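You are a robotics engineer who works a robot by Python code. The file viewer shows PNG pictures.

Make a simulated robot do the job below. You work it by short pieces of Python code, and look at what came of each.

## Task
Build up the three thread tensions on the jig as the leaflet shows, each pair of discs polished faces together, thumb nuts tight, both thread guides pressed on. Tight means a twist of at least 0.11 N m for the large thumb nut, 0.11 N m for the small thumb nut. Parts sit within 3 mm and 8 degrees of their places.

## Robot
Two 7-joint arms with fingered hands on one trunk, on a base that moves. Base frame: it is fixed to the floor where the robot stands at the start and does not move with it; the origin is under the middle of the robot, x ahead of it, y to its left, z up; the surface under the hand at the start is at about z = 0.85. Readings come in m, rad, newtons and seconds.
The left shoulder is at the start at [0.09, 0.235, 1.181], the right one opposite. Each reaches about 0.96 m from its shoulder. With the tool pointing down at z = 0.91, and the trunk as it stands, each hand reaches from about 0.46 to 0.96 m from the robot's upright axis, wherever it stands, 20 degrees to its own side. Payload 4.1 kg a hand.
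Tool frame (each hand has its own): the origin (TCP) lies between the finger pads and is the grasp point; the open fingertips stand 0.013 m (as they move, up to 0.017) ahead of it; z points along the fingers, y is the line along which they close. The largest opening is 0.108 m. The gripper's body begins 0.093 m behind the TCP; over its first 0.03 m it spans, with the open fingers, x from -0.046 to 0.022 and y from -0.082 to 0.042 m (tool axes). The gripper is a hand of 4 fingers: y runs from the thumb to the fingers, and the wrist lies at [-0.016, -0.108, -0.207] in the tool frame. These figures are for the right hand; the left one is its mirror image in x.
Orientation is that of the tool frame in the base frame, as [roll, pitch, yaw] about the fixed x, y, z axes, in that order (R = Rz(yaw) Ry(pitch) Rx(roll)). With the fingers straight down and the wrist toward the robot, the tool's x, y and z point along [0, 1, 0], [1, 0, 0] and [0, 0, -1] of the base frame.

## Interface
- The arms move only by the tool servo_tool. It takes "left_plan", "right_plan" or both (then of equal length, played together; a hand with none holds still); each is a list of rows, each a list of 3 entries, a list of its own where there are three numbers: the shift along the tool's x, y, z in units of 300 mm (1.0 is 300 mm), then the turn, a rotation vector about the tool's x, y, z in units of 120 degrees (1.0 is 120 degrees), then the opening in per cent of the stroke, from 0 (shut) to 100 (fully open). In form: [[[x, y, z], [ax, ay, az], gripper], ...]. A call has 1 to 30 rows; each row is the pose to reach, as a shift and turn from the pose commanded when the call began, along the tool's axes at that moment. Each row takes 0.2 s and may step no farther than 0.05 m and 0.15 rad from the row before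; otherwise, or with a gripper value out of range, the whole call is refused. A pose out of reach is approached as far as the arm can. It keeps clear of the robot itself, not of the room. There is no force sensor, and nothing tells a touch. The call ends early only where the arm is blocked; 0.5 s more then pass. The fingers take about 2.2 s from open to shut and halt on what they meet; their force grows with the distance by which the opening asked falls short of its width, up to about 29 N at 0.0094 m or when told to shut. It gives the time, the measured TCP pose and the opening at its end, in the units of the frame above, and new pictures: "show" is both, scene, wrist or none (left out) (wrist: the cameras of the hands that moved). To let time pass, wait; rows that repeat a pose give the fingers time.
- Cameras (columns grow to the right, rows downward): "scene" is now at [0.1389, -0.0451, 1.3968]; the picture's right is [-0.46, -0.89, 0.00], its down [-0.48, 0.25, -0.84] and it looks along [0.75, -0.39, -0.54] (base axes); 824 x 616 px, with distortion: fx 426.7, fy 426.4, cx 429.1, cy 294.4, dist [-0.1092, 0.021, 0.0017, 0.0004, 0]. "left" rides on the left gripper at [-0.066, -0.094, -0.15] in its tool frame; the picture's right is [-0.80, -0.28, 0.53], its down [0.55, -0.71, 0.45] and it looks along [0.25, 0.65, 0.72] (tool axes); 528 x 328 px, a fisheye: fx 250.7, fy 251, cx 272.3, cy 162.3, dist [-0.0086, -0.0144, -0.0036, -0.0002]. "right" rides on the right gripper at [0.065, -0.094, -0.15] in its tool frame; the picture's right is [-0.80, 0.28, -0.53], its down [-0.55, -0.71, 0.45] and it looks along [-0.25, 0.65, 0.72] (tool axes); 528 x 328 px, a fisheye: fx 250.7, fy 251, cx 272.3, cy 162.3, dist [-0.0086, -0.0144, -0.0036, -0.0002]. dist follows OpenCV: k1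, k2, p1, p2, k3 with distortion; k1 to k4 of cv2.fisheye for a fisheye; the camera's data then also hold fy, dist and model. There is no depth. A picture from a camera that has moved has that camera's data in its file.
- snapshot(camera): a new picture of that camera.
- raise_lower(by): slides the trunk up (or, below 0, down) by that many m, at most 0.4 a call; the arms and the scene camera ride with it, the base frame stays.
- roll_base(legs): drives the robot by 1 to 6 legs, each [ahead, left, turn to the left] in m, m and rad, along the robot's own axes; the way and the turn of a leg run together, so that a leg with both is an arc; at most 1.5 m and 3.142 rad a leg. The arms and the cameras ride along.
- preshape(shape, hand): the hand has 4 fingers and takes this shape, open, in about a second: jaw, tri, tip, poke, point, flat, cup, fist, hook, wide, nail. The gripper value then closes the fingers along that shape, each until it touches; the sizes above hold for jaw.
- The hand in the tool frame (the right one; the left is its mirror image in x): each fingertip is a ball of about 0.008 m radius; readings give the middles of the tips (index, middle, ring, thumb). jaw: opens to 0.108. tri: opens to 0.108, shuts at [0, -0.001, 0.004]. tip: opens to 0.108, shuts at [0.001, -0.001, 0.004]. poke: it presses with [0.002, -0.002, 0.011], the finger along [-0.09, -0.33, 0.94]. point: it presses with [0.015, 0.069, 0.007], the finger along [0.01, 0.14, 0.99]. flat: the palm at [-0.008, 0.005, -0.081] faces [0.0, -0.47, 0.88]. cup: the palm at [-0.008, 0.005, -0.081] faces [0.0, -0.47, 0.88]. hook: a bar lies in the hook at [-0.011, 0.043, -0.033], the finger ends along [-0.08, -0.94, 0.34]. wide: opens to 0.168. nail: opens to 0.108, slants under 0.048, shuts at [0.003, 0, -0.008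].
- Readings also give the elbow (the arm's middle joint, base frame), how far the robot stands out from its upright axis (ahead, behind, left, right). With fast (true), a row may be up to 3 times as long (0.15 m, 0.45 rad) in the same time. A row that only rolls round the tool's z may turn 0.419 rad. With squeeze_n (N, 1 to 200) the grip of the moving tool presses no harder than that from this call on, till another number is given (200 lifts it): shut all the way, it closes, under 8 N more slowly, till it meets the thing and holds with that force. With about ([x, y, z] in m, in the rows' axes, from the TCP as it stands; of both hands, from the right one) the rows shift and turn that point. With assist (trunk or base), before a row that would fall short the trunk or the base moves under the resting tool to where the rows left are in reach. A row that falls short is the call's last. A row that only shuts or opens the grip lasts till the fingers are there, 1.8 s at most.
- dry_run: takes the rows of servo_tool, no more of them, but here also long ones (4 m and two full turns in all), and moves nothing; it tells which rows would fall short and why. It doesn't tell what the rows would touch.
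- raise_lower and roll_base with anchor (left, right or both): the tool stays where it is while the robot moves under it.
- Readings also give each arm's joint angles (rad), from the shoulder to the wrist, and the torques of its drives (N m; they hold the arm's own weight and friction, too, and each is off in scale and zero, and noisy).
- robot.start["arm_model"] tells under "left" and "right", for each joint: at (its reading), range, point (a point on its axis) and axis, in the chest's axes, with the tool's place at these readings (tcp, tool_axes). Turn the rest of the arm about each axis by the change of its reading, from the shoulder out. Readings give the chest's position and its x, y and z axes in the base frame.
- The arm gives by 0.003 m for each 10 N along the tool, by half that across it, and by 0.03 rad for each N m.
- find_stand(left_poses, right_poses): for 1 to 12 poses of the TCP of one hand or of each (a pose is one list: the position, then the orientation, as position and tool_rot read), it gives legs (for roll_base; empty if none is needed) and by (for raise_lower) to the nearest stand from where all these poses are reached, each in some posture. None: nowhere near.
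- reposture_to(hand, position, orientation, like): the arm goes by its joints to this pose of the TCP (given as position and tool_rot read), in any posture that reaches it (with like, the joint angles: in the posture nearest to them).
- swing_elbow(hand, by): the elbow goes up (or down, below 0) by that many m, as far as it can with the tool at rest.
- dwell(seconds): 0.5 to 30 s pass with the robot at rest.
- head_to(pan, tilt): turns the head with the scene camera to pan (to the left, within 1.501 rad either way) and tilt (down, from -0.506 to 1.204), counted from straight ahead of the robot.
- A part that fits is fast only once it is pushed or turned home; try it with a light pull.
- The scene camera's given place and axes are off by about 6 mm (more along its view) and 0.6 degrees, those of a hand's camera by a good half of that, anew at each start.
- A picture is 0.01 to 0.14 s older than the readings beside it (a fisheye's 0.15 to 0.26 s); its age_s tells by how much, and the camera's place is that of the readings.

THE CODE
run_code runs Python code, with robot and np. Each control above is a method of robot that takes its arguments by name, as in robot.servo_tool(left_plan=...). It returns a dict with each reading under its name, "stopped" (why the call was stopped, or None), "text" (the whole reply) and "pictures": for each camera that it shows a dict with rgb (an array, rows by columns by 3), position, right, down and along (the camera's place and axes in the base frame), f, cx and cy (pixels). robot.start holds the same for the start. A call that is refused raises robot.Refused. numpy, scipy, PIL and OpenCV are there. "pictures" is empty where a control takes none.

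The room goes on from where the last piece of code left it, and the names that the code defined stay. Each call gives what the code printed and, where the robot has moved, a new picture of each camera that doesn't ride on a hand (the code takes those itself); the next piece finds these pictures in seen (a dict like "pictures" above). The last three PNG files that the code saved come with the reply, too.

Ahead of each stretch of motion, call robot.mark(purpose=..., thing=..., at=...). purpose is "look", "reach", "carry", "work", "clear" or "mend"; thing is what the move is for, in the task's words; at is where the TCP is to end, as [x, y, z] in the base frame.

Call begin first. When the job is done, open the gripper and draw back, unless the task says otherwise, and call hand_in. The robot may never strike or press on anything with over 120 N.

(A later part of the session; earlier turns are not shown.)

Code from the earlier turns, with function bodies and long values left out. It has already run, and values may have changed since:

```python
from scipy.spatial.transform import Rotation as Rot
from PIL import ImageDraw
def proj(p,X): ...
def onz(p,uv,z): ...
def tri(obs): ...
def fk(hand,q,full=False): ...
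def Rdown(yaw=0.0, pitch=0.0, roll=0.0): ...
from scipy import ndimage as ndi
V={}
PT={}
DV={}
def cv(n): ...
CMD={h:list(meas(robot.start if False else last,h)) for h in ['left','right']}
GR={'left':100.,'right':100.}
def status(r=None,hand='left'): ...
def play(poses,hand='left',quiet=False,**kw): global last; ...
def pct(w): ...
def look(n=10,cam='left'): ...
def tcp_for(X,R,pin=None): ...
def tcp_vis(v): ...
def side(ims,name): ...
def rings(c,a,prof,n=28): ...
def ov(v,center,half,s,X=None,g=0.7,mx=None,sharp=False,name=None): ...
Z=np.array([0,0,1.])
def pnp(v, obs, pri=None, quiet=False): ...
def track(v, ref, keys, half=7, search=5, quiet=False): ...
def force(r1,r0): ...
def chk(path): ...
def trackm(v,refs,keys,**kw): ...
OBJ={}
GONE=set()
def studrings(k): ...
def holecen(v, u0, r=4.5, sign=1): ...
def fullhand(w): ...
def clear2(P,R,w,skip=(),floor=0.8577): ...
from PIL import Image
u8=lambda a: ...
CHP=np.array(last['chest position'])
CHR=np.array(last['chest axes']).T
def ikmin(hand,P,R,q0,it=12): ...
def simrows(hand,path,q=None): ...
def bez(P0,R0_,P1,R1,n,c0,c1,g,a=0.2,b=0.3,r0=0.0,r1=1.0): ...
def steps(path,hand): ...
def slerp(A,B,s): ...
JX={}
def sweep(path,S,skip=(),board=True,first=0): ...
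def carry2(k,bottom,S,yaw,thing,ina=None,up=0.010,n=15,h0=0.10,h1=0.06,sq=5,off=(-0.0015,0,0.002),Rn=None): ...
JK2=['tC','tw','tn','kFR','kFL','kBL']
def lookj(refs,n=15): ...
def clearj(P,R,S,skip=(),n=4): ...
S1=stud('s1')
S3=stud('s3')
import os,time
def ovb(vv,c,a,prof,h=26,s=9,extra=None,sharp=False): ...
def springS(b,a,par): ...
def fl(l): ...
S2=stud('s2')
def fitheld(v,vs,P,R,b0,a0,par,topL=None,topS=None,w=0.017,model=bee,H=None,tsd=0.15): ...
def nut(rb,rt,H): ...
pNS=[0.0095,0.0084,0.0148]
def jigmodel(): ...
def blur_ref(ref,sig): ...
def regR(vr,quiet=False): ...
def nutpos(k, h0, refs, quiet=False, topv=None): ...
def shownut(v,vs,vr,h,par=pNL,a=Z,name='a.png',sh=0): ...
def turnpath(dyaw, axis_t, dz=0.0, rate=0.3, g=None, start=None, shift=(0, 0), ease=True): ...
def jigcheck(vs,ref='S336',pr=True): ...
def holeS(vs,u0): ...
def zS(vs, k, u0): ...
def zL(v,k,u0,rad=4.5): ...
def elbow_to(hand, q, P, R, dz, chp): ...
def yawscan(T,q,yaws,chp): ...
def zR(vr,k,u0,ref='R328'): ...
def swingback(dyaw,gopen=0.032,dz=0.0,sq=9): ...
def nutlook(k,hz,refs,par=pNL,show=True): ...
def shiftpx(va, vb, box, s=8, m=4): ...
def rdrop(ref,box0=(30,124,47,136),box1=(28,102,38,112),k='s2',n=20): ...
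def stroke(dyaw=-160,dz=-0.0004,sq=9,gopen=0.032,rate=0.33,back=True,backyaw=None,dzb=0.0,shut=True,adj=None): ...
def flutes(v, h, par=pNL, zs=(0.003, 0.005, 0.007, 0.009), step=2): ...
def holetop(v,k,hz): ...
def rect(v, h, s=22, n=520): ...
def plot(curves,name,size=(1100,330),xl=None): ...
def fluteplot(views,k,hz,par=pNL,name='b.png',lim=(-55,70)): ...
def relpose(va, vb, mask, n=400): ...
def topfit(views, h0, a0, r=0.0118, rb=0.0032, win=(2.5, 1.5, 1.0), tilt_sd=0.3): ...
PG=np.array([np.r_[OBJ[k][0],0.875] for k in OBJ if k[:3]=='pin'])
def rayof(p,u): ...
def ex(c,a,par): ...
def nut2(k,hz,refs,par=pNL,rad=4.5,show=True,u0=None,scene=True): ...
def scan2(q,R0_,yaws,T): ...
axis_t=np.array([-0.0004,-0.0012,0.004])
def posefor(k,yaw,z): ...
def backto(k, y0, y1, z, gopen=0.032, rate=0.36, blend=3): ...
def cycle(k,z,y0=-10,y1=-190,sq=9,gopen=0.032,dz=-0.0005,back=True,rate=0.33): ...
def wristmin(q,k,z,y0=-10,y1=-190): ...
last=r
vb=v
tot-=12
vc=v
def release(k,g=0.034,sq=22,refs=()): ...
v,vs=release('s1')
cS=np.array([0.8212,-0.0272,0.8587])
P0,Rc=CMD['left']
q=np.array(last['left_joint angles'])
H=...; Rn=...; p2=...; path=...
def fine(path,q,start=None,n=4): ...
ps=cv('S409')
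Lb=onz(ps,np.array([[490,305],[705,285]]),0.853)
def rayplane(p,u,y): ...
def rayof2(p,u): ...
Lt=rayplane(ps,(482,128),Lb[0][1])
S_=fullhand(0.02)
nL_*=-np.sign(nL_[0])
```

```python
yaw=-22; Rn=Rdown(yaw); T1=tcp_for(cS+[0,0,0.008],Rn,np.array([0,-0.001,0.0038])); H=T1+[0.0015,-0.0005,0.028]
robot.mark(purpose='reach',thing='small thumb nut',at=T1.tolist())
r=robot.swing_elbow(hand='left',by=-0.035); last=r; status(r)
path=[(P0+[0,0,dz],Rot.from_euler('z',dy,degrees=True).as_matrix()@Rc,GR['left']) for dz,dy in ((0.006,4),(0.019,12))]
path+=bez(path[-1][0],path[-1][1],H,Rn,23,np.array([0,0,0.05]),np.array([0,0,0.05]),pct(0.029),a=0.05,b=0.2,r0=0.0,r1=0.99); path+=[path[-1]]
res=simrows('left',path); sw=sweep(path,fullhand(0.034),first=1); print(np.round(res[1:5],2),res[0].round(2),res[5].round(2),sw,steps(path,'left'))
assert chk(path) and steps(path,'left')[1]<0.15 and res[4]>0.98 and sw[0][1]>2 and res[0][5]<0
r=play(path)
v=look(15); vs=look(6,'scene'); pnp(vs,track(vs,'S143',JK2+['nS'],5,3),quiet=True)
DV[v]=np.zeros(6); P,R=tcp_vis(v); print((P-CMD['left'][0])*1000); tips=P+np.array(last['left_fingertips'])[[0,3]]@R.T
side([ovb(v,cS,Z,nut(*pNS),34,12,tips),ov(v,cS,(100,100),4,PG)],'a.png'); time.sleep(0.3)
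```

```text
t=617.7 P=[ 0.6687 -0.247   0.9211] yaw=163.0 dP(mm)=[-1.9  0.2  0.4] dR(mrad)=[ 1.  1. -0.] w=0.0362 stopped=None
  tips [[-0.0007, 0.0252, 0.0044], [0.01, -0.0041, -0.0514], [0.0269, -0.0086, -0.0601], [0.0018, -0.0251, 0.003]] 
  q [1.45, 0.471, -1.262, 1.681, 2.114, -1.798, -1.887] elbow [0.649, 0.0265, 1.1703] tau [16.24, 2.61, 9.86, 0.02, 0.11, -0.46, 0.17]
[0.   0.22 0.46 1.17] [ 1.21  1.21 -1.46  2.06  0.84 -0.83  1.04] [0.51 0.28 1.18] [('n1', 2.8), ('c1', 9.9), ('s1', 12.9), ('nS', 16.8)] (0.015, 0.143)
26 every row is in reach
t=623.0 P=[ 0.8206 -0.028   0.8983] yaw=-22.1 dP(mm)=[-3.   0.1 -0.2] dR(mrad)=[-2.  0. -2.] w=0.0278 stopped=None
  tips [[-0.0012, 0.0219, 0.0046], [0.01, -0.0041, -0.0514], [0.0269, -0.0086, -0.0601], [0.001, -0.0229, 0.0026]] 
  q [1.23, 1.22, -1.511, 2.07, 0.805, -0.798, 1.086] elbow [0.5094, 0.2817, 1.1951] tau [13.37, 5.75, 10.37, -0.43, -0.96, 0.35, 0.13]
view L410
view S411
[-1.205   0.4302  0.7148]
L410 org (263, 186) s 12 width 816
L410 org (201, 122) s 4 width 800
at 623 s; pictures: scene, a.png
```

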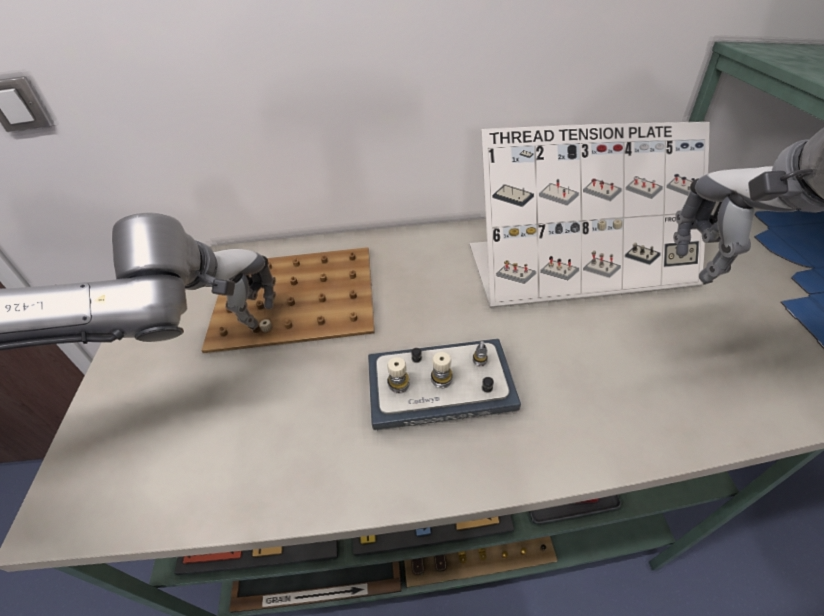

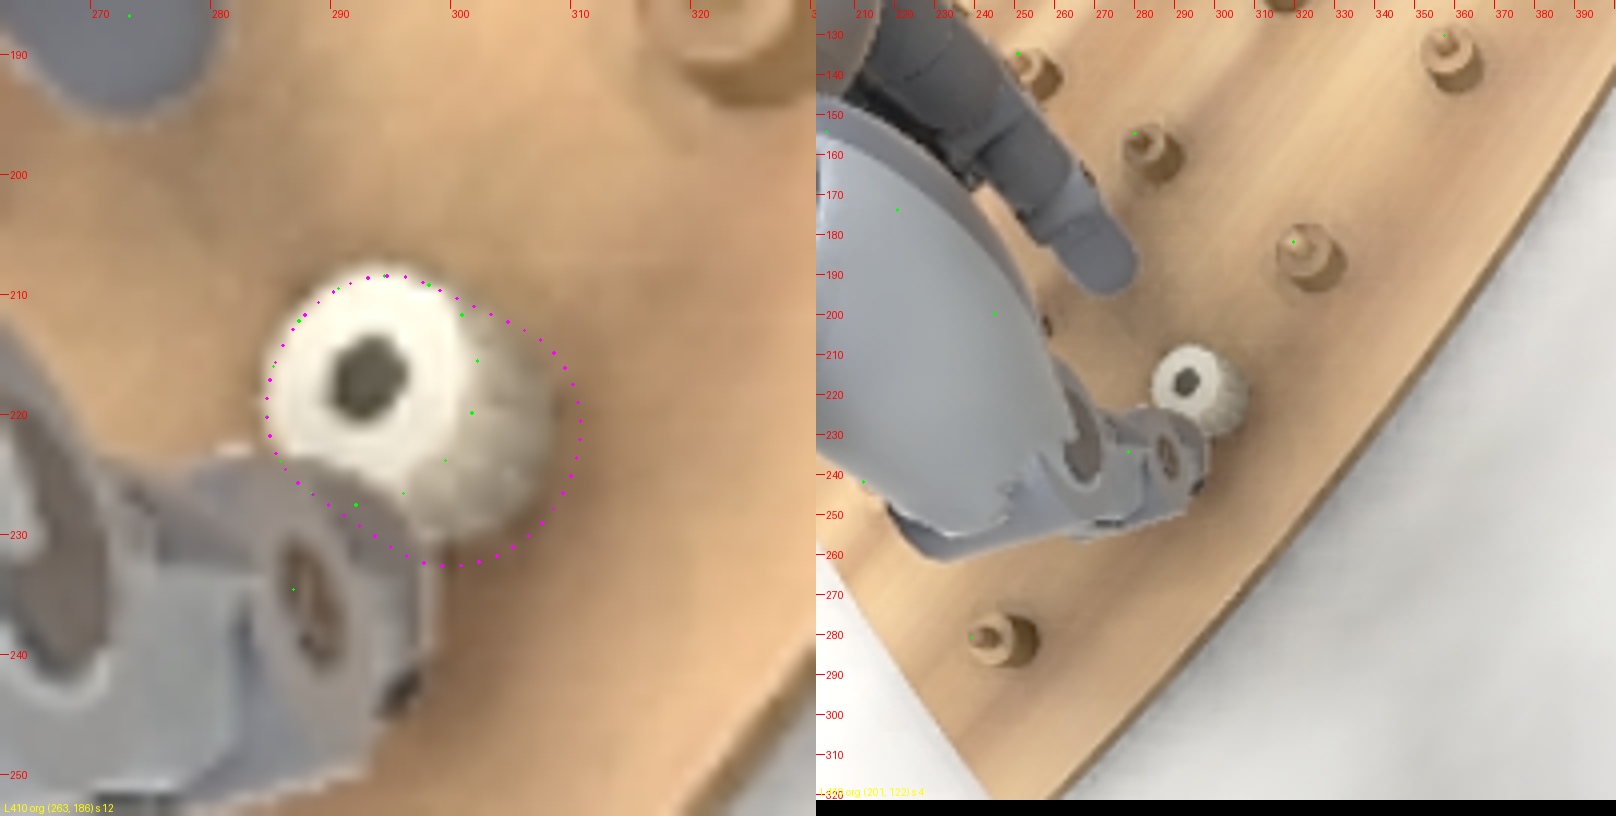

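```python
u_,_=holecen(v,(293,217),4.0,-1); print(PT['nS'],u_)
hv=onz(cv(v),np.array([u_]),0.8735)[0]; inh=R.T@(hv-P); print('top in hand',(inh*1000).round(1))
P0,Rc=CMD['left']; g=GR['left']; dz=P0[2]-0.8710
d=np.r_[inh[:2]-np.array([-0.0004,-0.0008]),dz]; T=P0+Rc@d; print(d,T,fl(clear2(P+R@d,R,0.029,skip=('nS',))),'top in hand then',((inh-d)*1000).round(1))
path=[(P0+Rc@np.r_[d[:2]*min(1,2*s),d[2]*s],Rc,g) for s in (0.15,0.45,0.75,0.95,1,1)]
r=play(path+[(T,Rc,0),(T,Rc,0)],squeeze_n=7)
if r['left_grip_width']>0.010:
    robot.mark(purpose='carry',thing='small thumb nut to the right stud',at=(S3+[0,0,0.018]).tolist())
    r=play([(T+Z*d_,Rc,0) for d_ in (0.003,0.009,0.016)],squeeze_n=7)
v=look(15); vs=look(6,'scene'); pnp(vs,track(vs,'S143',JK2,5,3),quiet=True); DV[v]=np.zeros(6); P,R=tcp_vis(v)
h0=P+R@(inh-d); a0=-R[:,2]
side([ovb(v,h0-a0*0.0148,a0,nut(*pNS),30,12),ovb(vs,h0-a0*0.0148,a0,nut(*pNS),18,20,sharp=True)],'a.png'); time.sleep(0.3)
```

```text
[ 0.8212 -0.0272  0.8735] [293.0521 217.2664]
top in hand [-0.  -0.7 25.7]
[0.0004 0.0001 0.0275] [ 0.8239 -0.0278  0.871 ] [('peg01', 7.0), ('pin01', 11.0), ('floor', 16.9)] top in hand then [-0.4 -0.8 -1.8]
t=625.6 P=[ 0.8217 -0.0271  0.8709] yaw=-22.1 dP(mm)=[-2.2  0.7 -0.1] dR(mrad)=[-2.  0. -2.] w=0.0147 stopped=None
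  tips [[-0.0011, 0.0116, 0.0041], [0.0093, -0.0046, -0.0549], [0.0266, -0.0075, -0.0644], [-0.0003, -0.0158, 0.0032]] 
  q [1.203, 1.199, -1.543, 2.042, 0.744, -0.764, 1.115] elbow [0.5143, 0.2811, 1.1817] tau [13.85, 6.1, 9.93, 0.25, -0.72, 0.37, 0.16]
t=626.7 P=[ 0.8224 -0.0279  0.8882] yaw=-22.1 dP(mm)=[-1.5 -0.1  1.2] dR(mrad)=[-1. -0. -2.] w=0.0137 stopped=None
  tips [[-0.0011, 0.0116, 0.0041], [0.0095, -0.0031, -0.0628], [0.0268, -0.0049, -0.0707], [-0.0003, -0.0158, 0.0032]] 
  q [1.232, 1.213, -1.536, 2.061, 0.782, -0.782, 1.101] elbow [0.5124, 0.2787, 1.1902] tau [13.97, 6.82, 10.39, 0.15, -0.83, 0.56, 0.17]
view L412
view S413
L412 org (251, 180) s 12 width 720
S413 org (244, 299) s 20 width 720
at 627 s; pictures: scene, a.png
```

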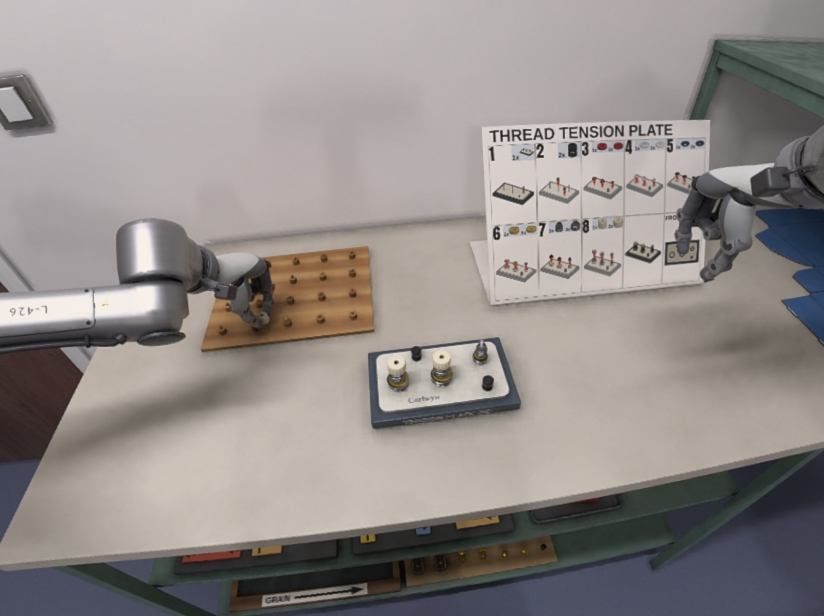

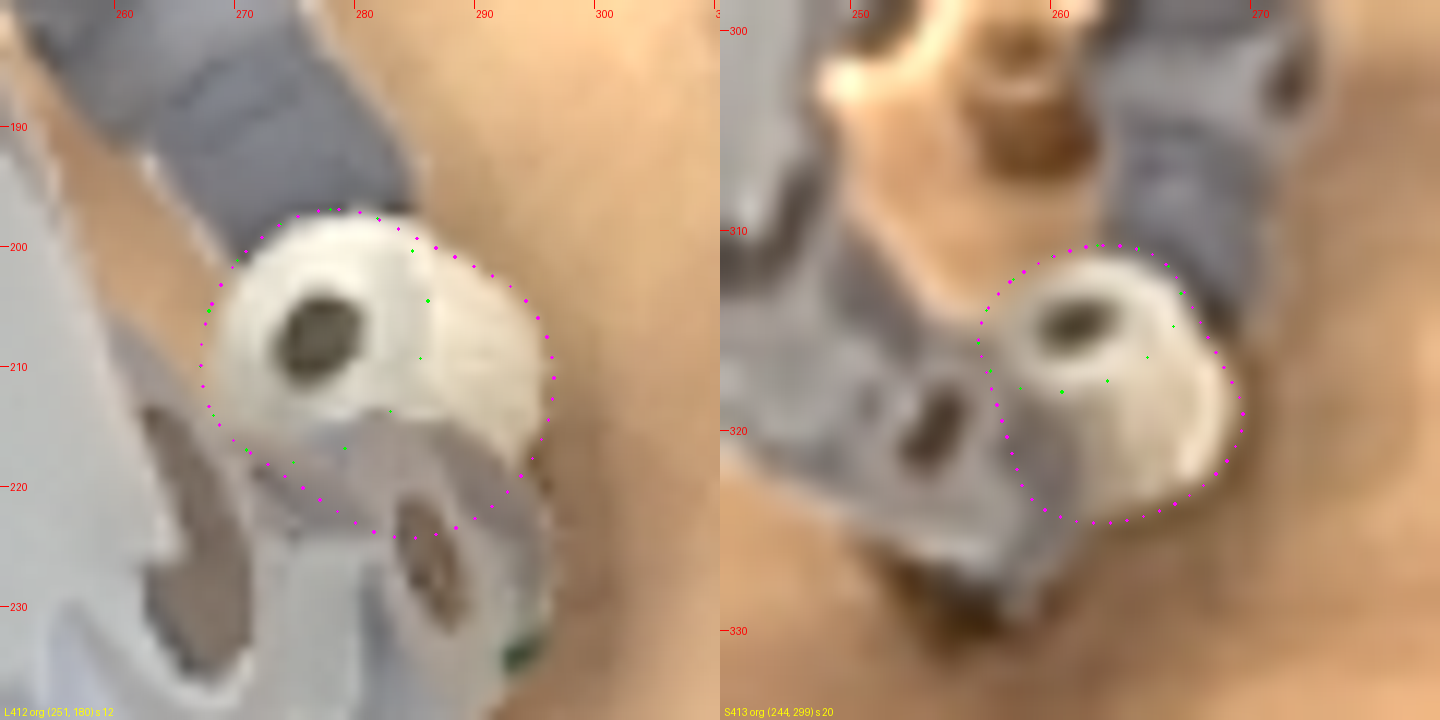

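```python
GONE.add('nS'); OBJ.pop('nS',None)
u_,_=holecen(v,(277,207.7),4.3,-1); p=cv(v); dk=R.T@rayof(p,u_); ck=R.T@(p['position']-P); top_t=ck+dk*(-0.0019-ck[2])/dk[2]; print(u_,top_t)
ina=np.array([0,0,-1.0]); bottom=top_t-ina*0.0148
Sn=np.r_[fullhand(0.014),[[*(bottom+ina*0.003+np.array([0.0065*np.cos(t),0.0065*np.sin(t),0])),0.003] for t in np.linspace(0,2*np.pi,12,endpoint=False)],[[*(bottom+ina*0.003),0.003]]]
r=carry2('s3',bottom,Sn,-48,'small thumb nut onto the right stud',up=0.006,n=15,h0=0.09,h1=0.06,sq=7,off=(-0.0022,0.0008,0.0020))
v,vs,vr,P,R,ob,dR_=nutpos('s3',S3+[0,0,0.0208],['L326','L329','L306','L316','L285','L297','L383'])
h=P+R@top_t; print('by hand',((h-S3)*1000).round(1),[o[1].round(1) for o in ob],dR_)
ht_,e=tri(ob); print('tri',((ht_-S3)*1000).round(1),np.round(e,1)); shownut(v,vs,vr,h,pNS)
```

```text
[276.9537 207.9424] [-0.0006 -0.0015 -0.0019]
[('s3', 3.8), ('c3', 9.8), ('pin01', 13.0), ('peg01', 16.4)] (0.04, 0.053) [0.   0.3  0.41 1.19]
16 every row is in reach
t=630.0 P=[ 0.6971 -0.3713  0.9401] yaw=-47.8 dP(mm)=[-4.2  0.1  0.4] dR(mrad)=[-1.  6.  3.] w=0.0136 stopped=None
  tips [[-0.0011, 0.0116, 0.0041], [0.0093, -0.0023, -0.0633], [0.0271, -0.0037, -0.0717], [-0.0003, -0.0158, 0.0032]] 
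  q [1.501, 0.579, -1.522, 2.122, 0.822, -1.052, 1.248] elbow [0.6448, 0.0621, 1.192] tau [14.58, 3.12, 11.09, -0.32, -1.14, 0.29, 0.21]
view L414
L414 dv [ 0.6 -0.5 -1.4  0.  -0.1  0. ] res {'kFR': [-0.2, 0.2], 'p2t': [0.2, -0.2]}
view S415
tcp [ 0.6992 -0.3718  0.9394] [-2.  -0.4 -0.3]
view R416
by hand [ 0.2 -1.2 18.5] [array([276.6, 207.5]), array([481.9, 331.1]), array([ 65.5, 111. ])] [0. 0.]
tri [-0.7 -0.3 22.2] [[-1.6  0.3]
 [ 0.2 -0. ]
 [-0.3  0.8]]
L414 org (254, 183) s 11 width 616
S415 org (463, 317) s 15 width 540
R416 org (51, 100) s 14 width 448
at 630 s; pictures: scene, a.png
```

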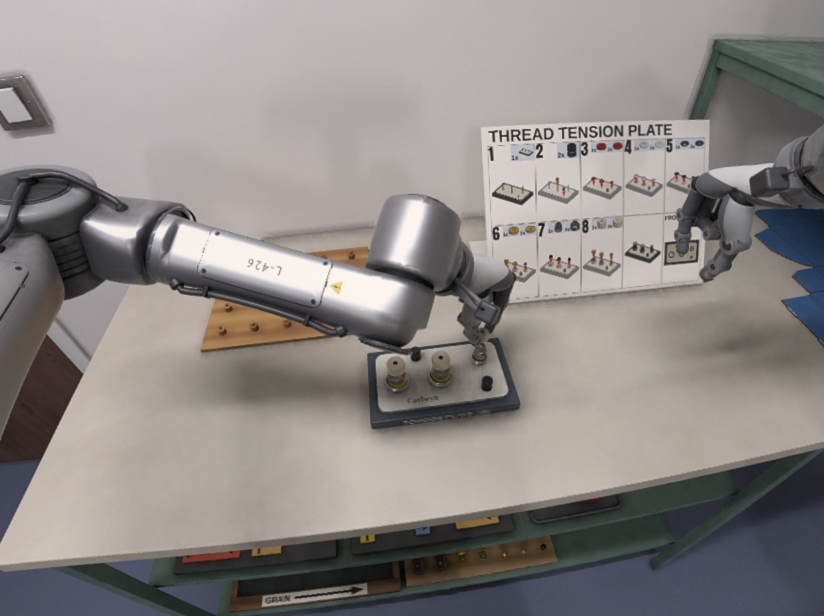

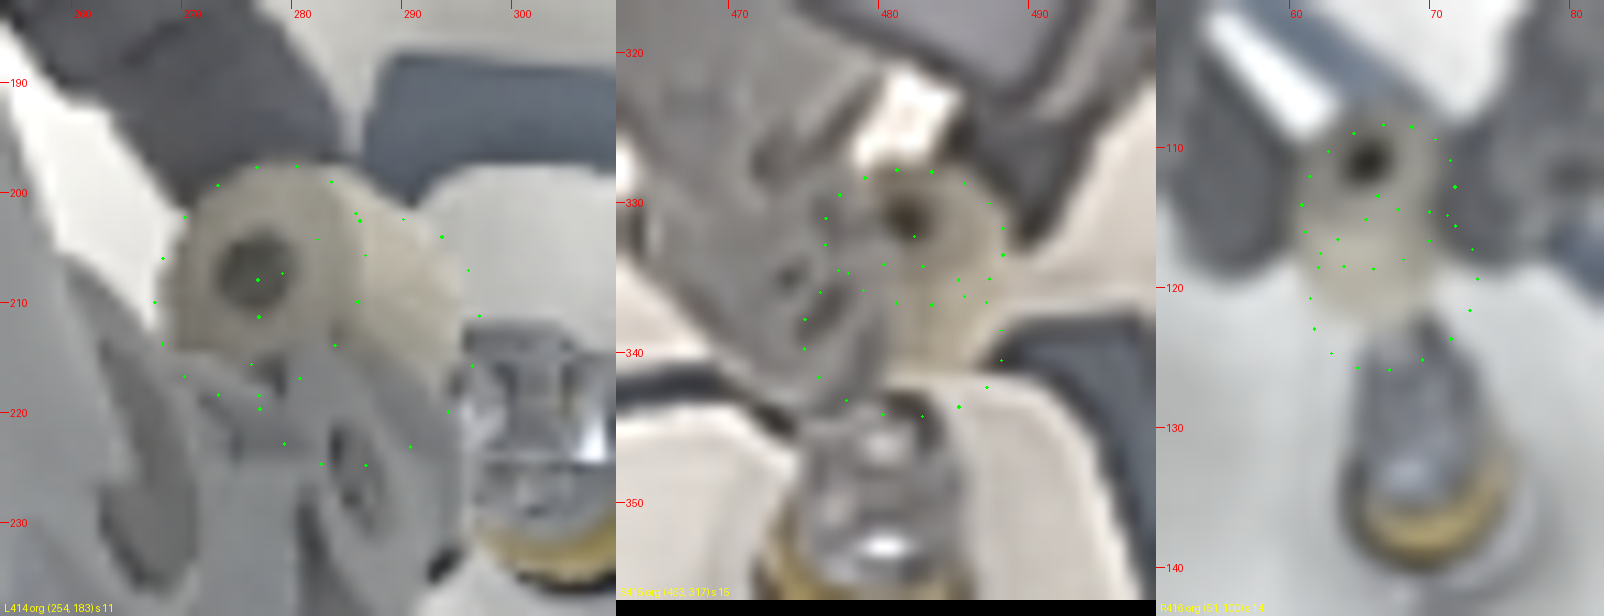

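```python
im=Image.fromarray(u8(V[v]['rgb'])).resize((1320,820),Image.LANCZOS); d_=ImageDraw.Draw(im)
pts={k:PT[k] for k in ('tC','tw','tn','kFR','kFL','kBL','p1t','p2t','jBR','jFR')}; pts.update(n1=S1+[0,0,0.0052],n2=S2+[0,0,0.0053],s3=S3)
for k,X in pts.items():
    x,y=(proj(cv(v),X)[0]+0.5)*2.5; d_.ellipse([x-2,y-2,x+2,y+2],fill=(255,0,0)); d_.text((x+4,y),k,fill=(255,0,0))
im.save('a.png')
for ref in ('R385','R364'):
    print(ref,[ (b,np.round(shiftpx(ref,vr,b)[0],2),round(shiftpx(ref,vr,b)[1],3)) for b in ((60,128,80,142),(30,124,47,136))])
E=np.r_[studrings('s3'),[S3]]
side([ov('R385',S3,(16,22),14,E,sharp=True),ov(vr,S3,(16,22),14,E,sharp=True),ov('S411',S3,(16,22),14,E,sharp=True)],'b.png'); time.sleep(0.3)
print(DV['R385'],DV[vr])
```

```text
R385 [((60, 128, 80, 142), array([-0.49, -0.19]), 0.901), ((30, 124, 47, 136), array([-2.83,  2.76]), 0.732)]
R364 [((60, 128, 80, 142), array([-0.06,  0.13]), 0.909), ((30, 124, 47, 136), array([-0.42,  0.27]), 0.844)]
R385 org (51, 99) s 14 width 448
R416 org (51, 99) s 14 width 448
S411 org (465, 320) s 14 width 448
[ 0.0005 -0.0025  0.002   0.0012 -0.0015 -0.0002] [ 0.0005 -0.0025  0.002   0.0012 -0.0015 -0.0002]
at 630 s; pictures: a.png, b.png
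```

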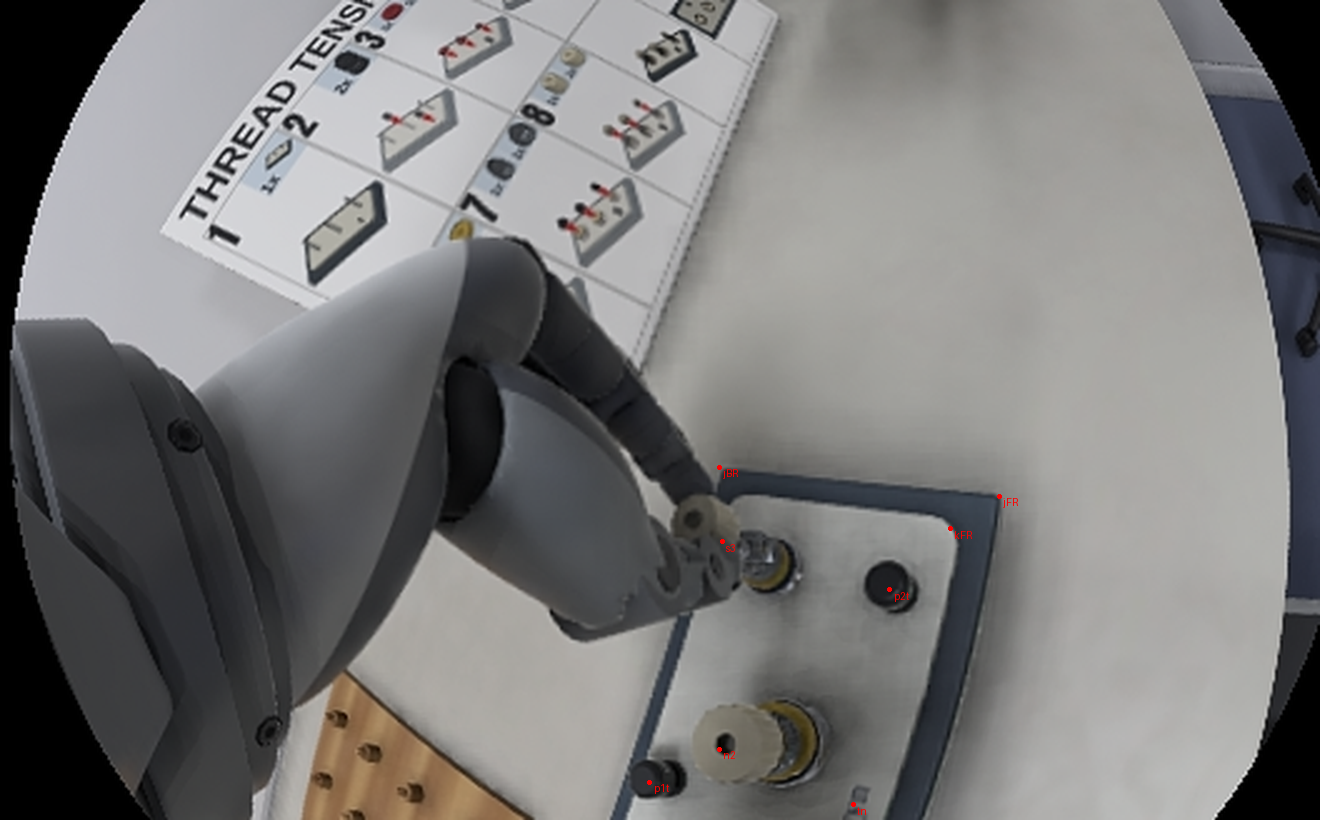

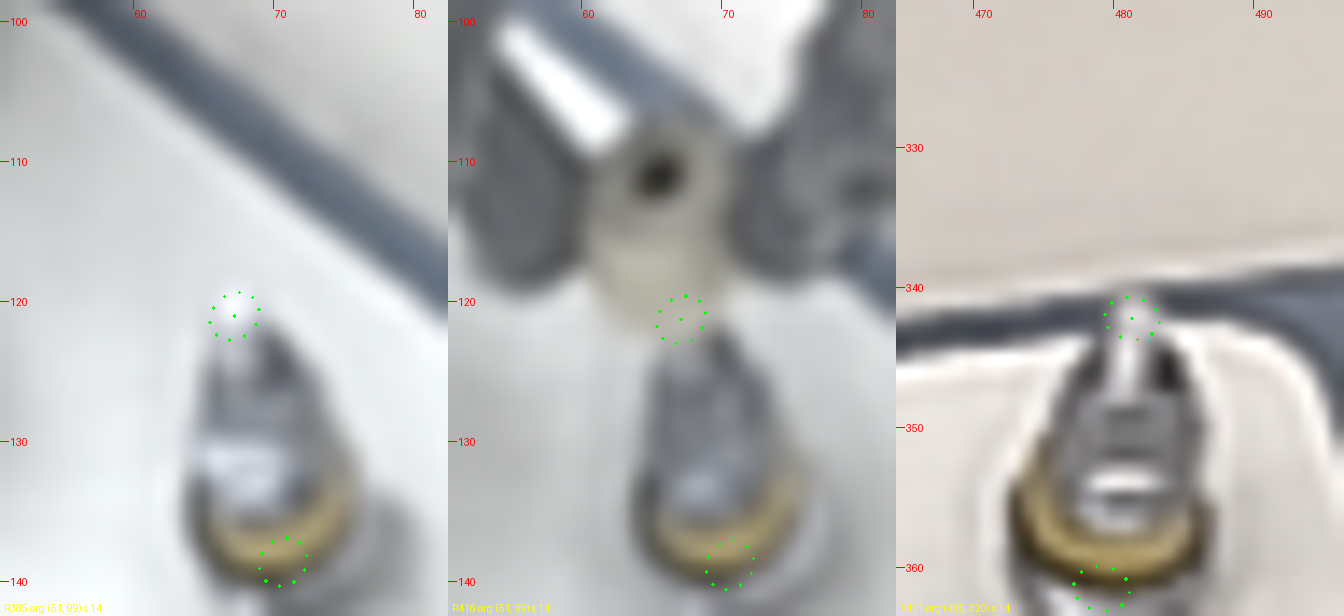

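```python
PT['n2']=S2+[0,0,0.0053]; PT['n1']=S1+[0,0,0.0051]
o=trackm(v,['L326','L329','L306','L316','L285','L297','L383'],JK2+['p1t','p2t']); print(o)
un2,_=holecen(v,(289.6,297),4.5,-1); o['n2']=un2; print(un2)
pnp(v,o,pri=np.r_[[.002]*3,[.002]*3]); P,R=tcp_vis(v); print(((P-CMD['left'][0])*1000).round(1))
ob[0]=(cv(v),ob[0][1])
for name,sel in (('all',[0,1,2]),('L+R',[0,2]),('S+R',[1,2])):
    ht_,e=tri([ob[i] for i in sel]); print(name,((ht_-S3)*1000).round(1),np.round(e,1).tolist())
h=P+R@top_t; print('by hand',((h-S3)*1000).round(1))
side([ov(v,PT['n2'],(22,22),12,rings(PT['n2'],Z,[(0.0032,0),(0.0118,0)],16)),ov(v,PT['jBR'],(22,22),12,np.array([PT['jBR']])),ov(v,PT['p1t'],(22,22),12,np.array([PT['p1t']]))],'a.png'); time.sleep(0.3)
```

```text
{'kFR': array([379.8755, 210.7137]), 'p2t': array([355.1155, 235.4594])}
[289.1044 297.2906]
L414 dv [-0.4  0.5  2.2 -0.1 -0.1  0.3] res {'kFR': [-0.3, 0.1], 'p2t': [0.6, -0.7], 'n2': [-0.1, 0.2]}
[-3.   0.6  3.3]
all [-0.3 -0.2 22.4] [[-0.4, 0.3], [0.0, -0.3], [-0.1, 0.5]]
L+R [-0.3 -0.3 22.8] [[-0.6, -0.0], [-0.1, 0.3]]
S+R [-0.1  0.  22.2] [[-0.2, -0.4], [-0.1, 0.4]]
by hand [-0.8 -0.2 22.2]
L414 org (267, 275) s 12 width 528
L414 org (266, 164) s 12 width 528
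L414 org (239, 288) s 12 width 528
at 630 s; pictures: a.png
```

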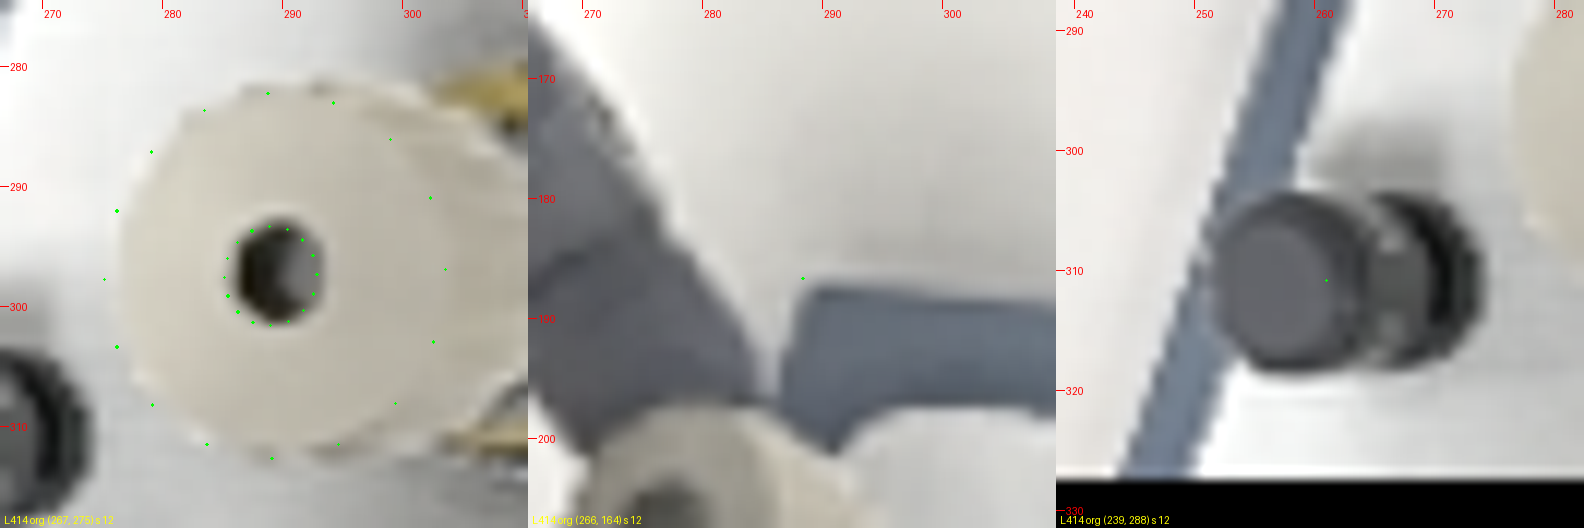

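```python
P0,Rc=CMD['left']; T=P0+np.array([0.0003,0.0,0]); r0=last; vr0=vr
r=play([(T-[0,0,dz],Rc,0) for dz in (0.0015,0.005,0.008,0.0105,0.0105)],squeeze_n=7); print(force(r,r0))
def look3(hz,refs,u0=(276.6,207.5),show=True,right=True,scene=True):
    v=look(15); o=trackm(v,list(refs),['kFR','kFL','kBL','tC','tw','tn','p2t','p1t'])
    u=proj(cv(v),PT['n2'])[0]
    if 8<u[0]<520 and 8<u[1]<320:
        I=ndi.gaussian_filter(V[v]['rgb'].mean(2).astype(float),2.0); x0,y0=np.round(u).astype(int); W=I[y0-4:y0+5,x0-4:x0+5]; j,i=np.unravel_index(W.argmin(),W.shape)
        if W.min()<0.75*np.median(I[y0-8:y0+9,x0-8:x0+9]): o['n2']=holecen(v,(x0-4+i,y0-4+j),4.5,-1)[0]
    pnp(v,o,pri=np.r_[[.002]*3,[.002]*3]); P,R=tcp_vis(v)
    vs=look(6,'scene'); pnp(vs,track(vs,'S143',JK2,5,3),quiet=True)
    zl=zL(v,'s3',u0,4.3); h=S3+[0,0,zl[0]/1000]; out=['tcp-cmd',((P-CMD['left'][0])*1000).round(1),'zL',float(zl[0]),zl[1],zl[2],'in hand',(R.T@(h-P)*1000).round(1)]
    vr=None
    if right:
        vr=look(20,'right'); DV[vr]=DV['R328'].copy(); sh=shiftpx(vr0,vr,(60,132,80,144))[0]-(proj(cv(vr),PT['s3b'])[0]-proj(cv(vr0),PT['s3b'])[0])
        u=proj(cv(vr),S3+[0,0,hz])[0]+sh; I=ndi.gaussian_filter(V[vr]['rgb'].mean(2).astype(float),0.9); x0,y0=np.round(u).astype(int); W=I[y0-3:y0+4,x0-2:x0+3]; j,i=np.unravel_index(W.argmin(),W.shape)
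        ur=holecen(vr,(x0-2+i,y0-3+j),2.0,-1)[0]-sh; zz=np.arange(0,0.025,0.00005); U=proj(cv(vr),S3+zz[:,None]*Z); e=np.linalg.norm(U-ur,axis=1); out+=['zR',round(zz[e.argmin()]*1000,2),ur.round(2),round(e.min(),2),sh.round(2)]
    print(*out)
    if show:
        ims=[ovb(v,h-[0,0,0.0148],Z,nut(*pNS),26,11),ovb(vs,h-[0,0,0.0148],Z,nut(*pNS),18,15,sharp=True)]
        if right: ims.append(ov(vr,S3-[0,0,0.003],(16,20),14,np.array([h]),sharp=True))
        side(ims,'a.png'); time.sleep(0.3)
    return v,vs,vr,h
v,vs,vr,h=look3(0.012,[v,'L326','L329','L306','L285'])
```

```text
t=631.5 P=[ 0.6993 -0.3707  0.9286] yaw=-47.9 dP(mm)=[-2.3  0.7 -0.6] dR(mrad)=[ 1. -3.  2.] w=0.0139 stopped=None
  tips [[-0.0011, 0.0116, 0.0041], [0.0093, -0.0023, -0.0633], [0.0271, -0.0037, -0.0717], [-0.0003, -0.0158, 0.0032]] 
  q [1.478, 0.571, -1.534, 2.117, 0.784, -1.054, 1.253] elbow [0.6428, 0.0606, 1.182] tau [14.88, 2.21, 12.35, 0.73, -1.21, 0.61, 0.27]
[-1.9 -0.1  2.2]
view L417
L417 dv [-1.1  0.9 -0.3 -0.6  0.3  0.2] res {'kFR': [-0.0, -0.2], 'p2t': [-0.0, 0.1], 'p1t': [0.1, -0.2], 'n2': [-0.0, 0.3]}
view S418
view R419
tcp-cmd [-3.1  0.7  1.1] zL 9.45 [276.33 207.85] 0.13 in hand [-0.1 -1.2 -1.9] zR 11.15 [ 66.42 116.29] 0.13 [0.07 0.1 ]
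L417 org (255, 184) s 11 width 572
S418 org (462, 322) s 15 width 540
R419 org (51, 102) s 14 width 448
at 631 s; pictures: scene, a.png
```

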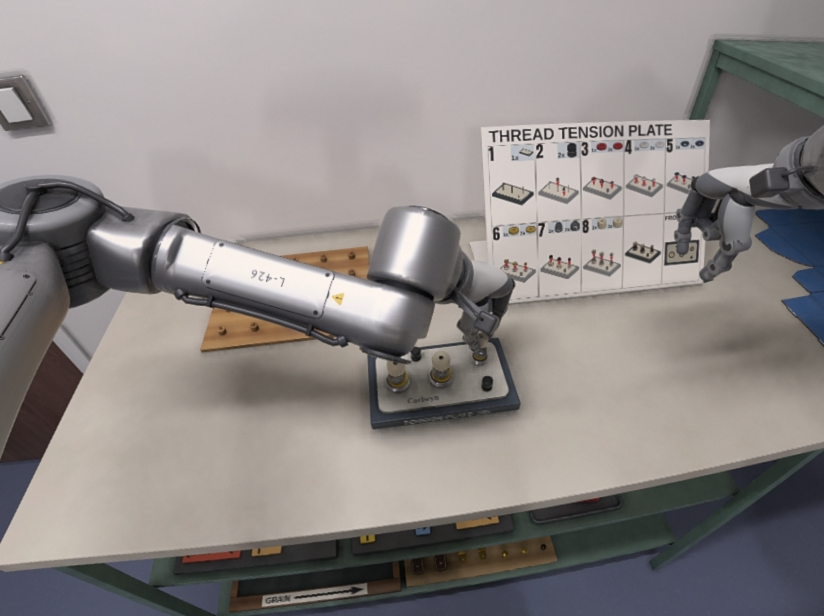

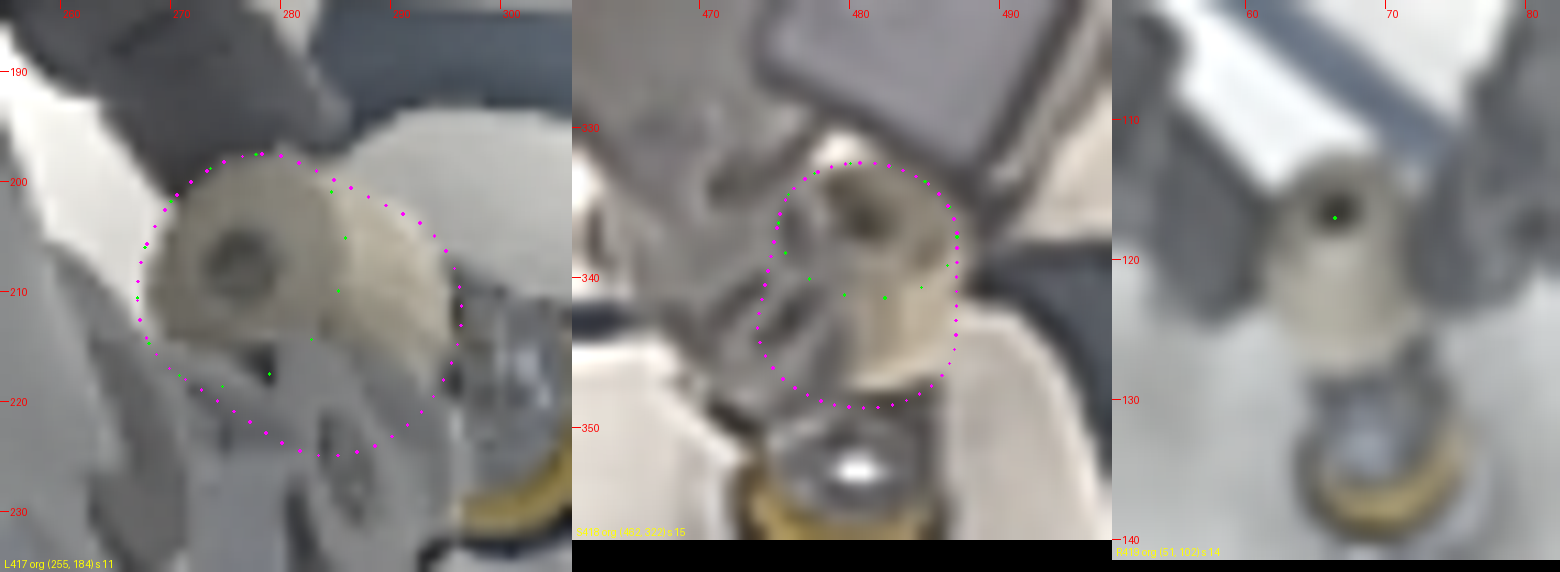

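```python
P0,Rc=CMD['left']; r0=last
r=play([(P0-[0,0,dz],Rc,0) for dz in (0.0014,0.0025,0.0025)],squeeze_n=7); print(force(r,r0))
v,vs,vr,h=look3(0.0105,[v,'L414'])
```

```text
t=632.1 P=[ 0.6988 -0.3701  0.9287] yaw=-48.0 dP(mm)=[-2.8  1.3  2. ] dR(mrad)=[-3. -4. -0.] w=0.0143 stopped=None
  tips [[-0.0011, 0.0116, 0.0041], [0.0093, -0.0023, -0.0633], [0.0271, -0.0037, -0.0717], [-0.0003, -0.0158, 0.0032]] 
  q [1.475, 0.569, -1.534, 2.114, 0.782, -1.052, 1.251] elbow [0.6452, 0.0619, 1.1798] tau [14.33, 2.66, 9.62, -0.26, -0.65, 0.54, 0.1]
[ 1.1 -0.6 -4.7]
view L420
L420 dv [-0.7  0.3  0.   0.  -0.1 -0.5] res {'kFR': [0.0, 0.1], 'p2t': [0.0, -0.1], 'p1t': [-0.1, -0.2], 'n2': [0.0, 0.1]}
view S421
view R422
tcp-cmd [-3.1  0.8  3.5] zL 9.25 [276.38 207.81] 0.07 in hand [-0.2 -1.2 -1.9] zR 11.0 [ 66.77 116.2 ] 0.34 [-0.04  0.36]
L420 org (255, 184) s 11 width 572
S421 org (462, 322) s 15 width 540
R422 org (51, 102) s 14 width 448
at 632 s; pictures: scene, a.png
```

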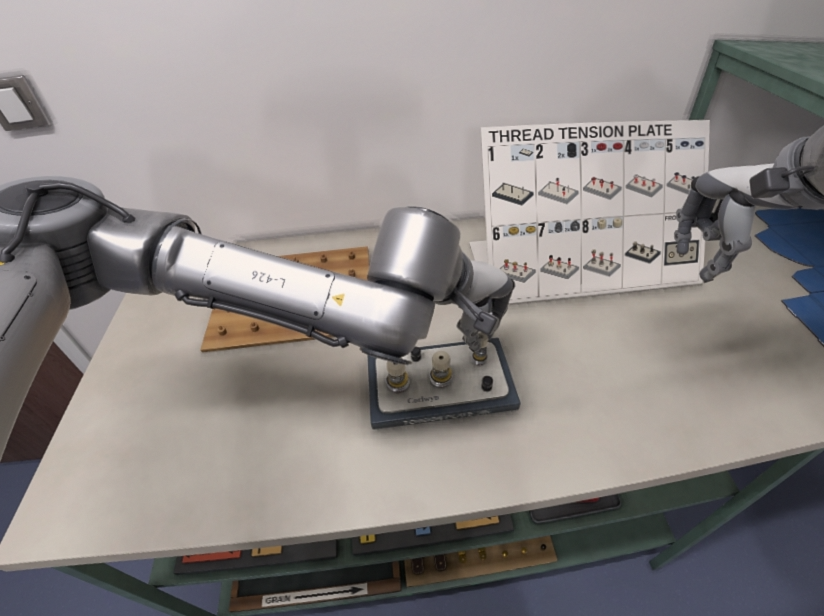

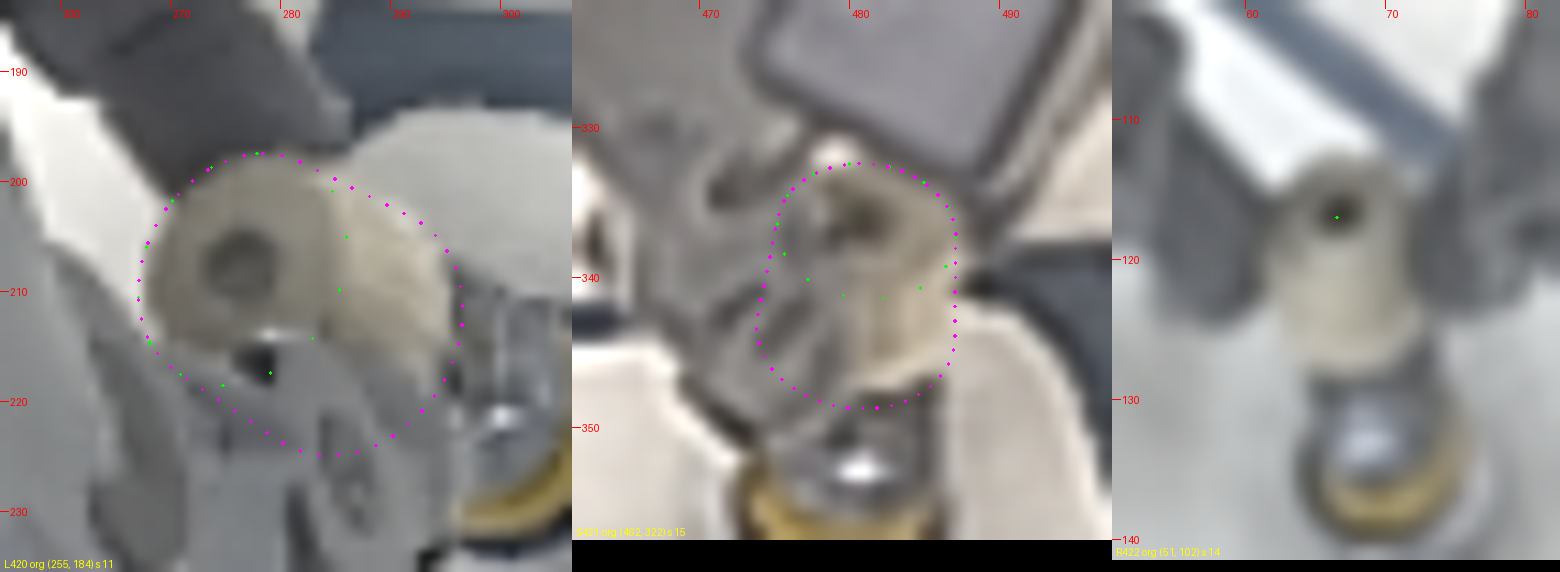

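```python
P0,Rc=CMD['left']; axis_t=np.array([-0.0004,-0.0015,0.004]); print(((P0+Rc@axis_t-S3)*1000).round(1),P0)
AOFF=np.array([0.0026,-0.0006]); wm=wristmin(last['left_joint angles'],'s3',P0[2],-48,-185); print(wm); assert wm[0]>0.45
sh=(S3[:2]+AOFF-(P0+Rc@axis_t)[:2])
path=turnpath(-137,axis_t,dz=0.0003,rate=0.27,shift=sh); path+=[path[-1]]; assert chk(path)
robot.mark(purpose='work',thing='screw the small thumb nut onto the right stud',at=path[-1][0].tolist())
r=play(path,squeeze_n=9); tot=-137
v,vs,_,h=look3(0.0105,['L375','L377','L365','L408'],right=False)
```

```text
[ 2.7 -0.7 -0.1] [ 0.7016 -0.3714  0.9267]
(np.float64(0.58), np.float64(1.24), np.float64(0.27), array([ 1.57,  0.18, -1.26,  1.21,  2.15, -1.74, -1.81]))
12 every row is in reach
t=634.7 P=[ 0.6958 -0.3702  0.9277] yaw=174.9 dP(mm)=[-2.9  0.5  0.7] dR(mrad)=[-10.   3.  -1.] w=0.0124 stopped=None
  tips [[-0.0011, 0.0116, 0.0041], [0.0093, -0.0023, -0.0633], [0.0271, -0.0037, -0.0717], [-0.0003, -0.0158, 0.0032]] 
  q [1.553, 0.188, -1.264, 1.255, 2.143, -1.738, -1.827] elbow [0.6462, -0.0867, 1.1783] tau [16.51, 2.4, 8.46, -0.21, 0.37, 0.13, 0.12]
view L423
L423 dv [-3.1 -0.8 -0.5  0.1  1.3  3.3] res {'tC': [-1.6, -0.3], 'tw': [-1.2, 0.1], 'p1t': [0.2, -0.3], 'n2': [0.7, 0.7]}
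view S424
tcp-cmd [-6.5 -0.8  2.4] zL 13.55 [277.11 207.71] 1.5 in hand [-2.1 -5.3 -7. ]
L423 org (255, 185) s 11 width 572
S424 org (462, 322) s 15 width 540
at 635 s; pictures: scene, a.png
```

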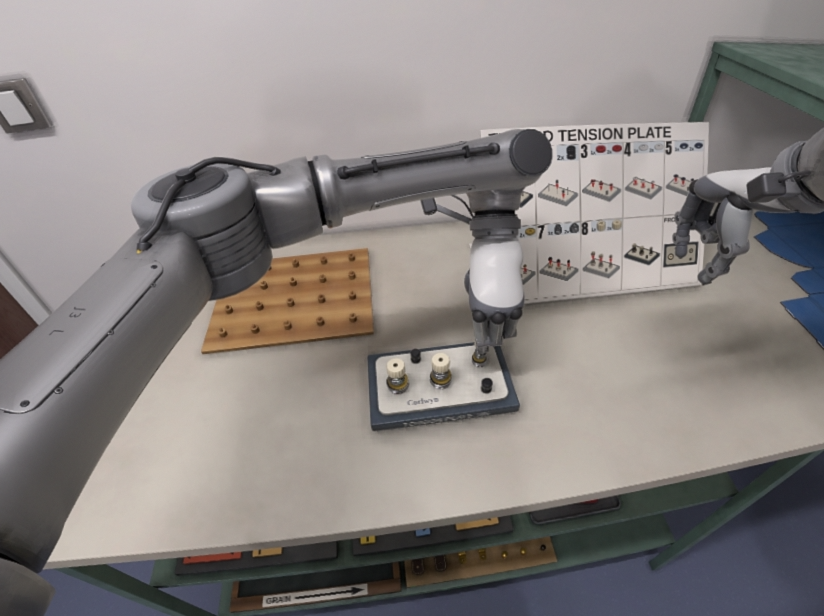

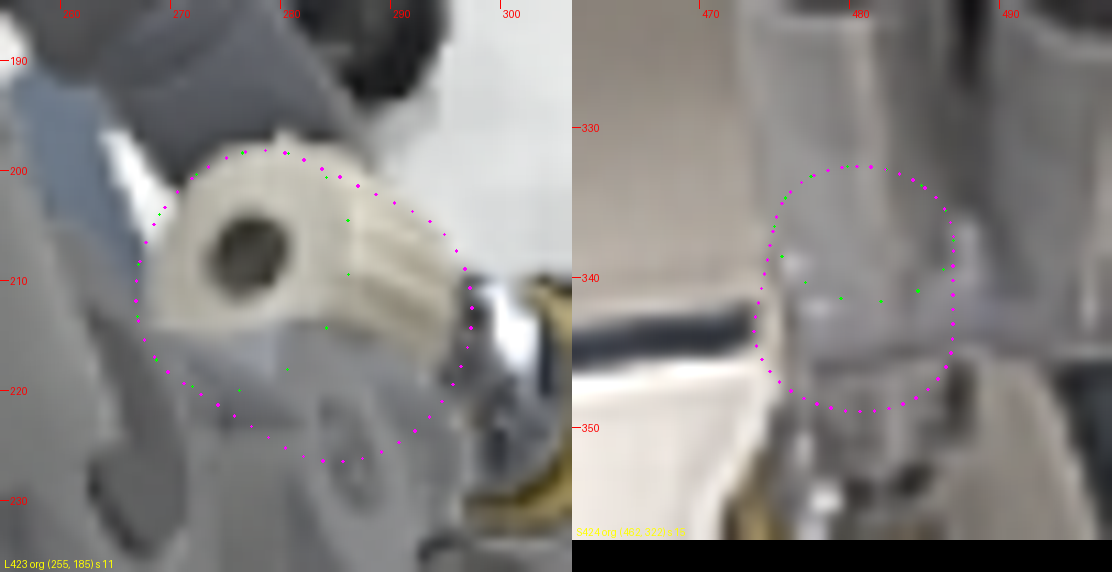

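```python
axis_t=np.array([-0.0004,-0.0013,0.004]); zc=0.9260
bk=backto('s3',-185,-8,zc,gopen=0.027); res=simrows('left',bk); print(np.round(res[1:5],2),res[0].round(2),sweep([(p_[0]+[-0.0028,0.001,0.002],p_[1],0) for p_ in bk],fullhand(0.027),board=False,skip=('s3','c3'),first=1)); assert chk(bk) and res[1]<0.001 and res[0][5]<0
r=play(bk,squeeze_n=9)
v,vs,vr,h=look3(0.0105,['L420','L414','L362','L357','L396'],u0=(275.5,206)); vR3=vr; print(wristmin(last['left_joint angles'],'s3',zc,-8,-187))
```

```text
[0.   0.24 0.43 1.17] [ 1.54  0.41 -1.55  2.08  0.81 -1.53  1.94] [('n2', 15.4), ('w3', 21.7), ('d3', 23.7), ('c2', 25.3)]
13 every row is in reach
t=638.4 P=[ 0.6993 -0.37    0.9269] yaw=-8.0 dP(mm)=[-2.2  0.2  0.9] dR(mrad)=[-3.  3. -0.] w=0.0262 stopped=None
  tips [[0.0004, 0.0215, 0.0036], [0.0092, -0.0041, -0.0515], [0.0268, -0.0068, -0.0601], [0.0018, -0.0219, 0.0032]] 
  q [1.482, 0.401, -1.511, 2.098, 0.778, -1.585, 1.911] elbow [0.653, -0.0001, 1.1677] tau [14.2, 2.12, 10.13, -0.69, -1.27, -0.44, 0.15]
view L425
L425 dv [-1.2  0.3  0.9  0.6  0.7 -1.5] res {'kFR': [0.1, 2.2], 'n2': [-0.1, -0.9]}
view S426
view R427
tcp-cmd [-3.4  0.7  3.7] zL 10.7 [274.93 206.24] 0.13 in hand [-0.4 -0.4 -3.8] zR 10.25 [ 66.22 116.42] 0.18 [0.52 0.12]
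L425 org (253, 183) s 11 width 572
S426 org (462, 322) s 15 width 540
R427 org (51, 102) s 14 width 448
(np.float64(0.56), np.float64(1.24), np.float64(0.25), array([ 1.57,  0.17, -1.27,  1.2 ,  2.15, -1.76, -1.84]))
at 638 s; pictures: scene, a.png
```

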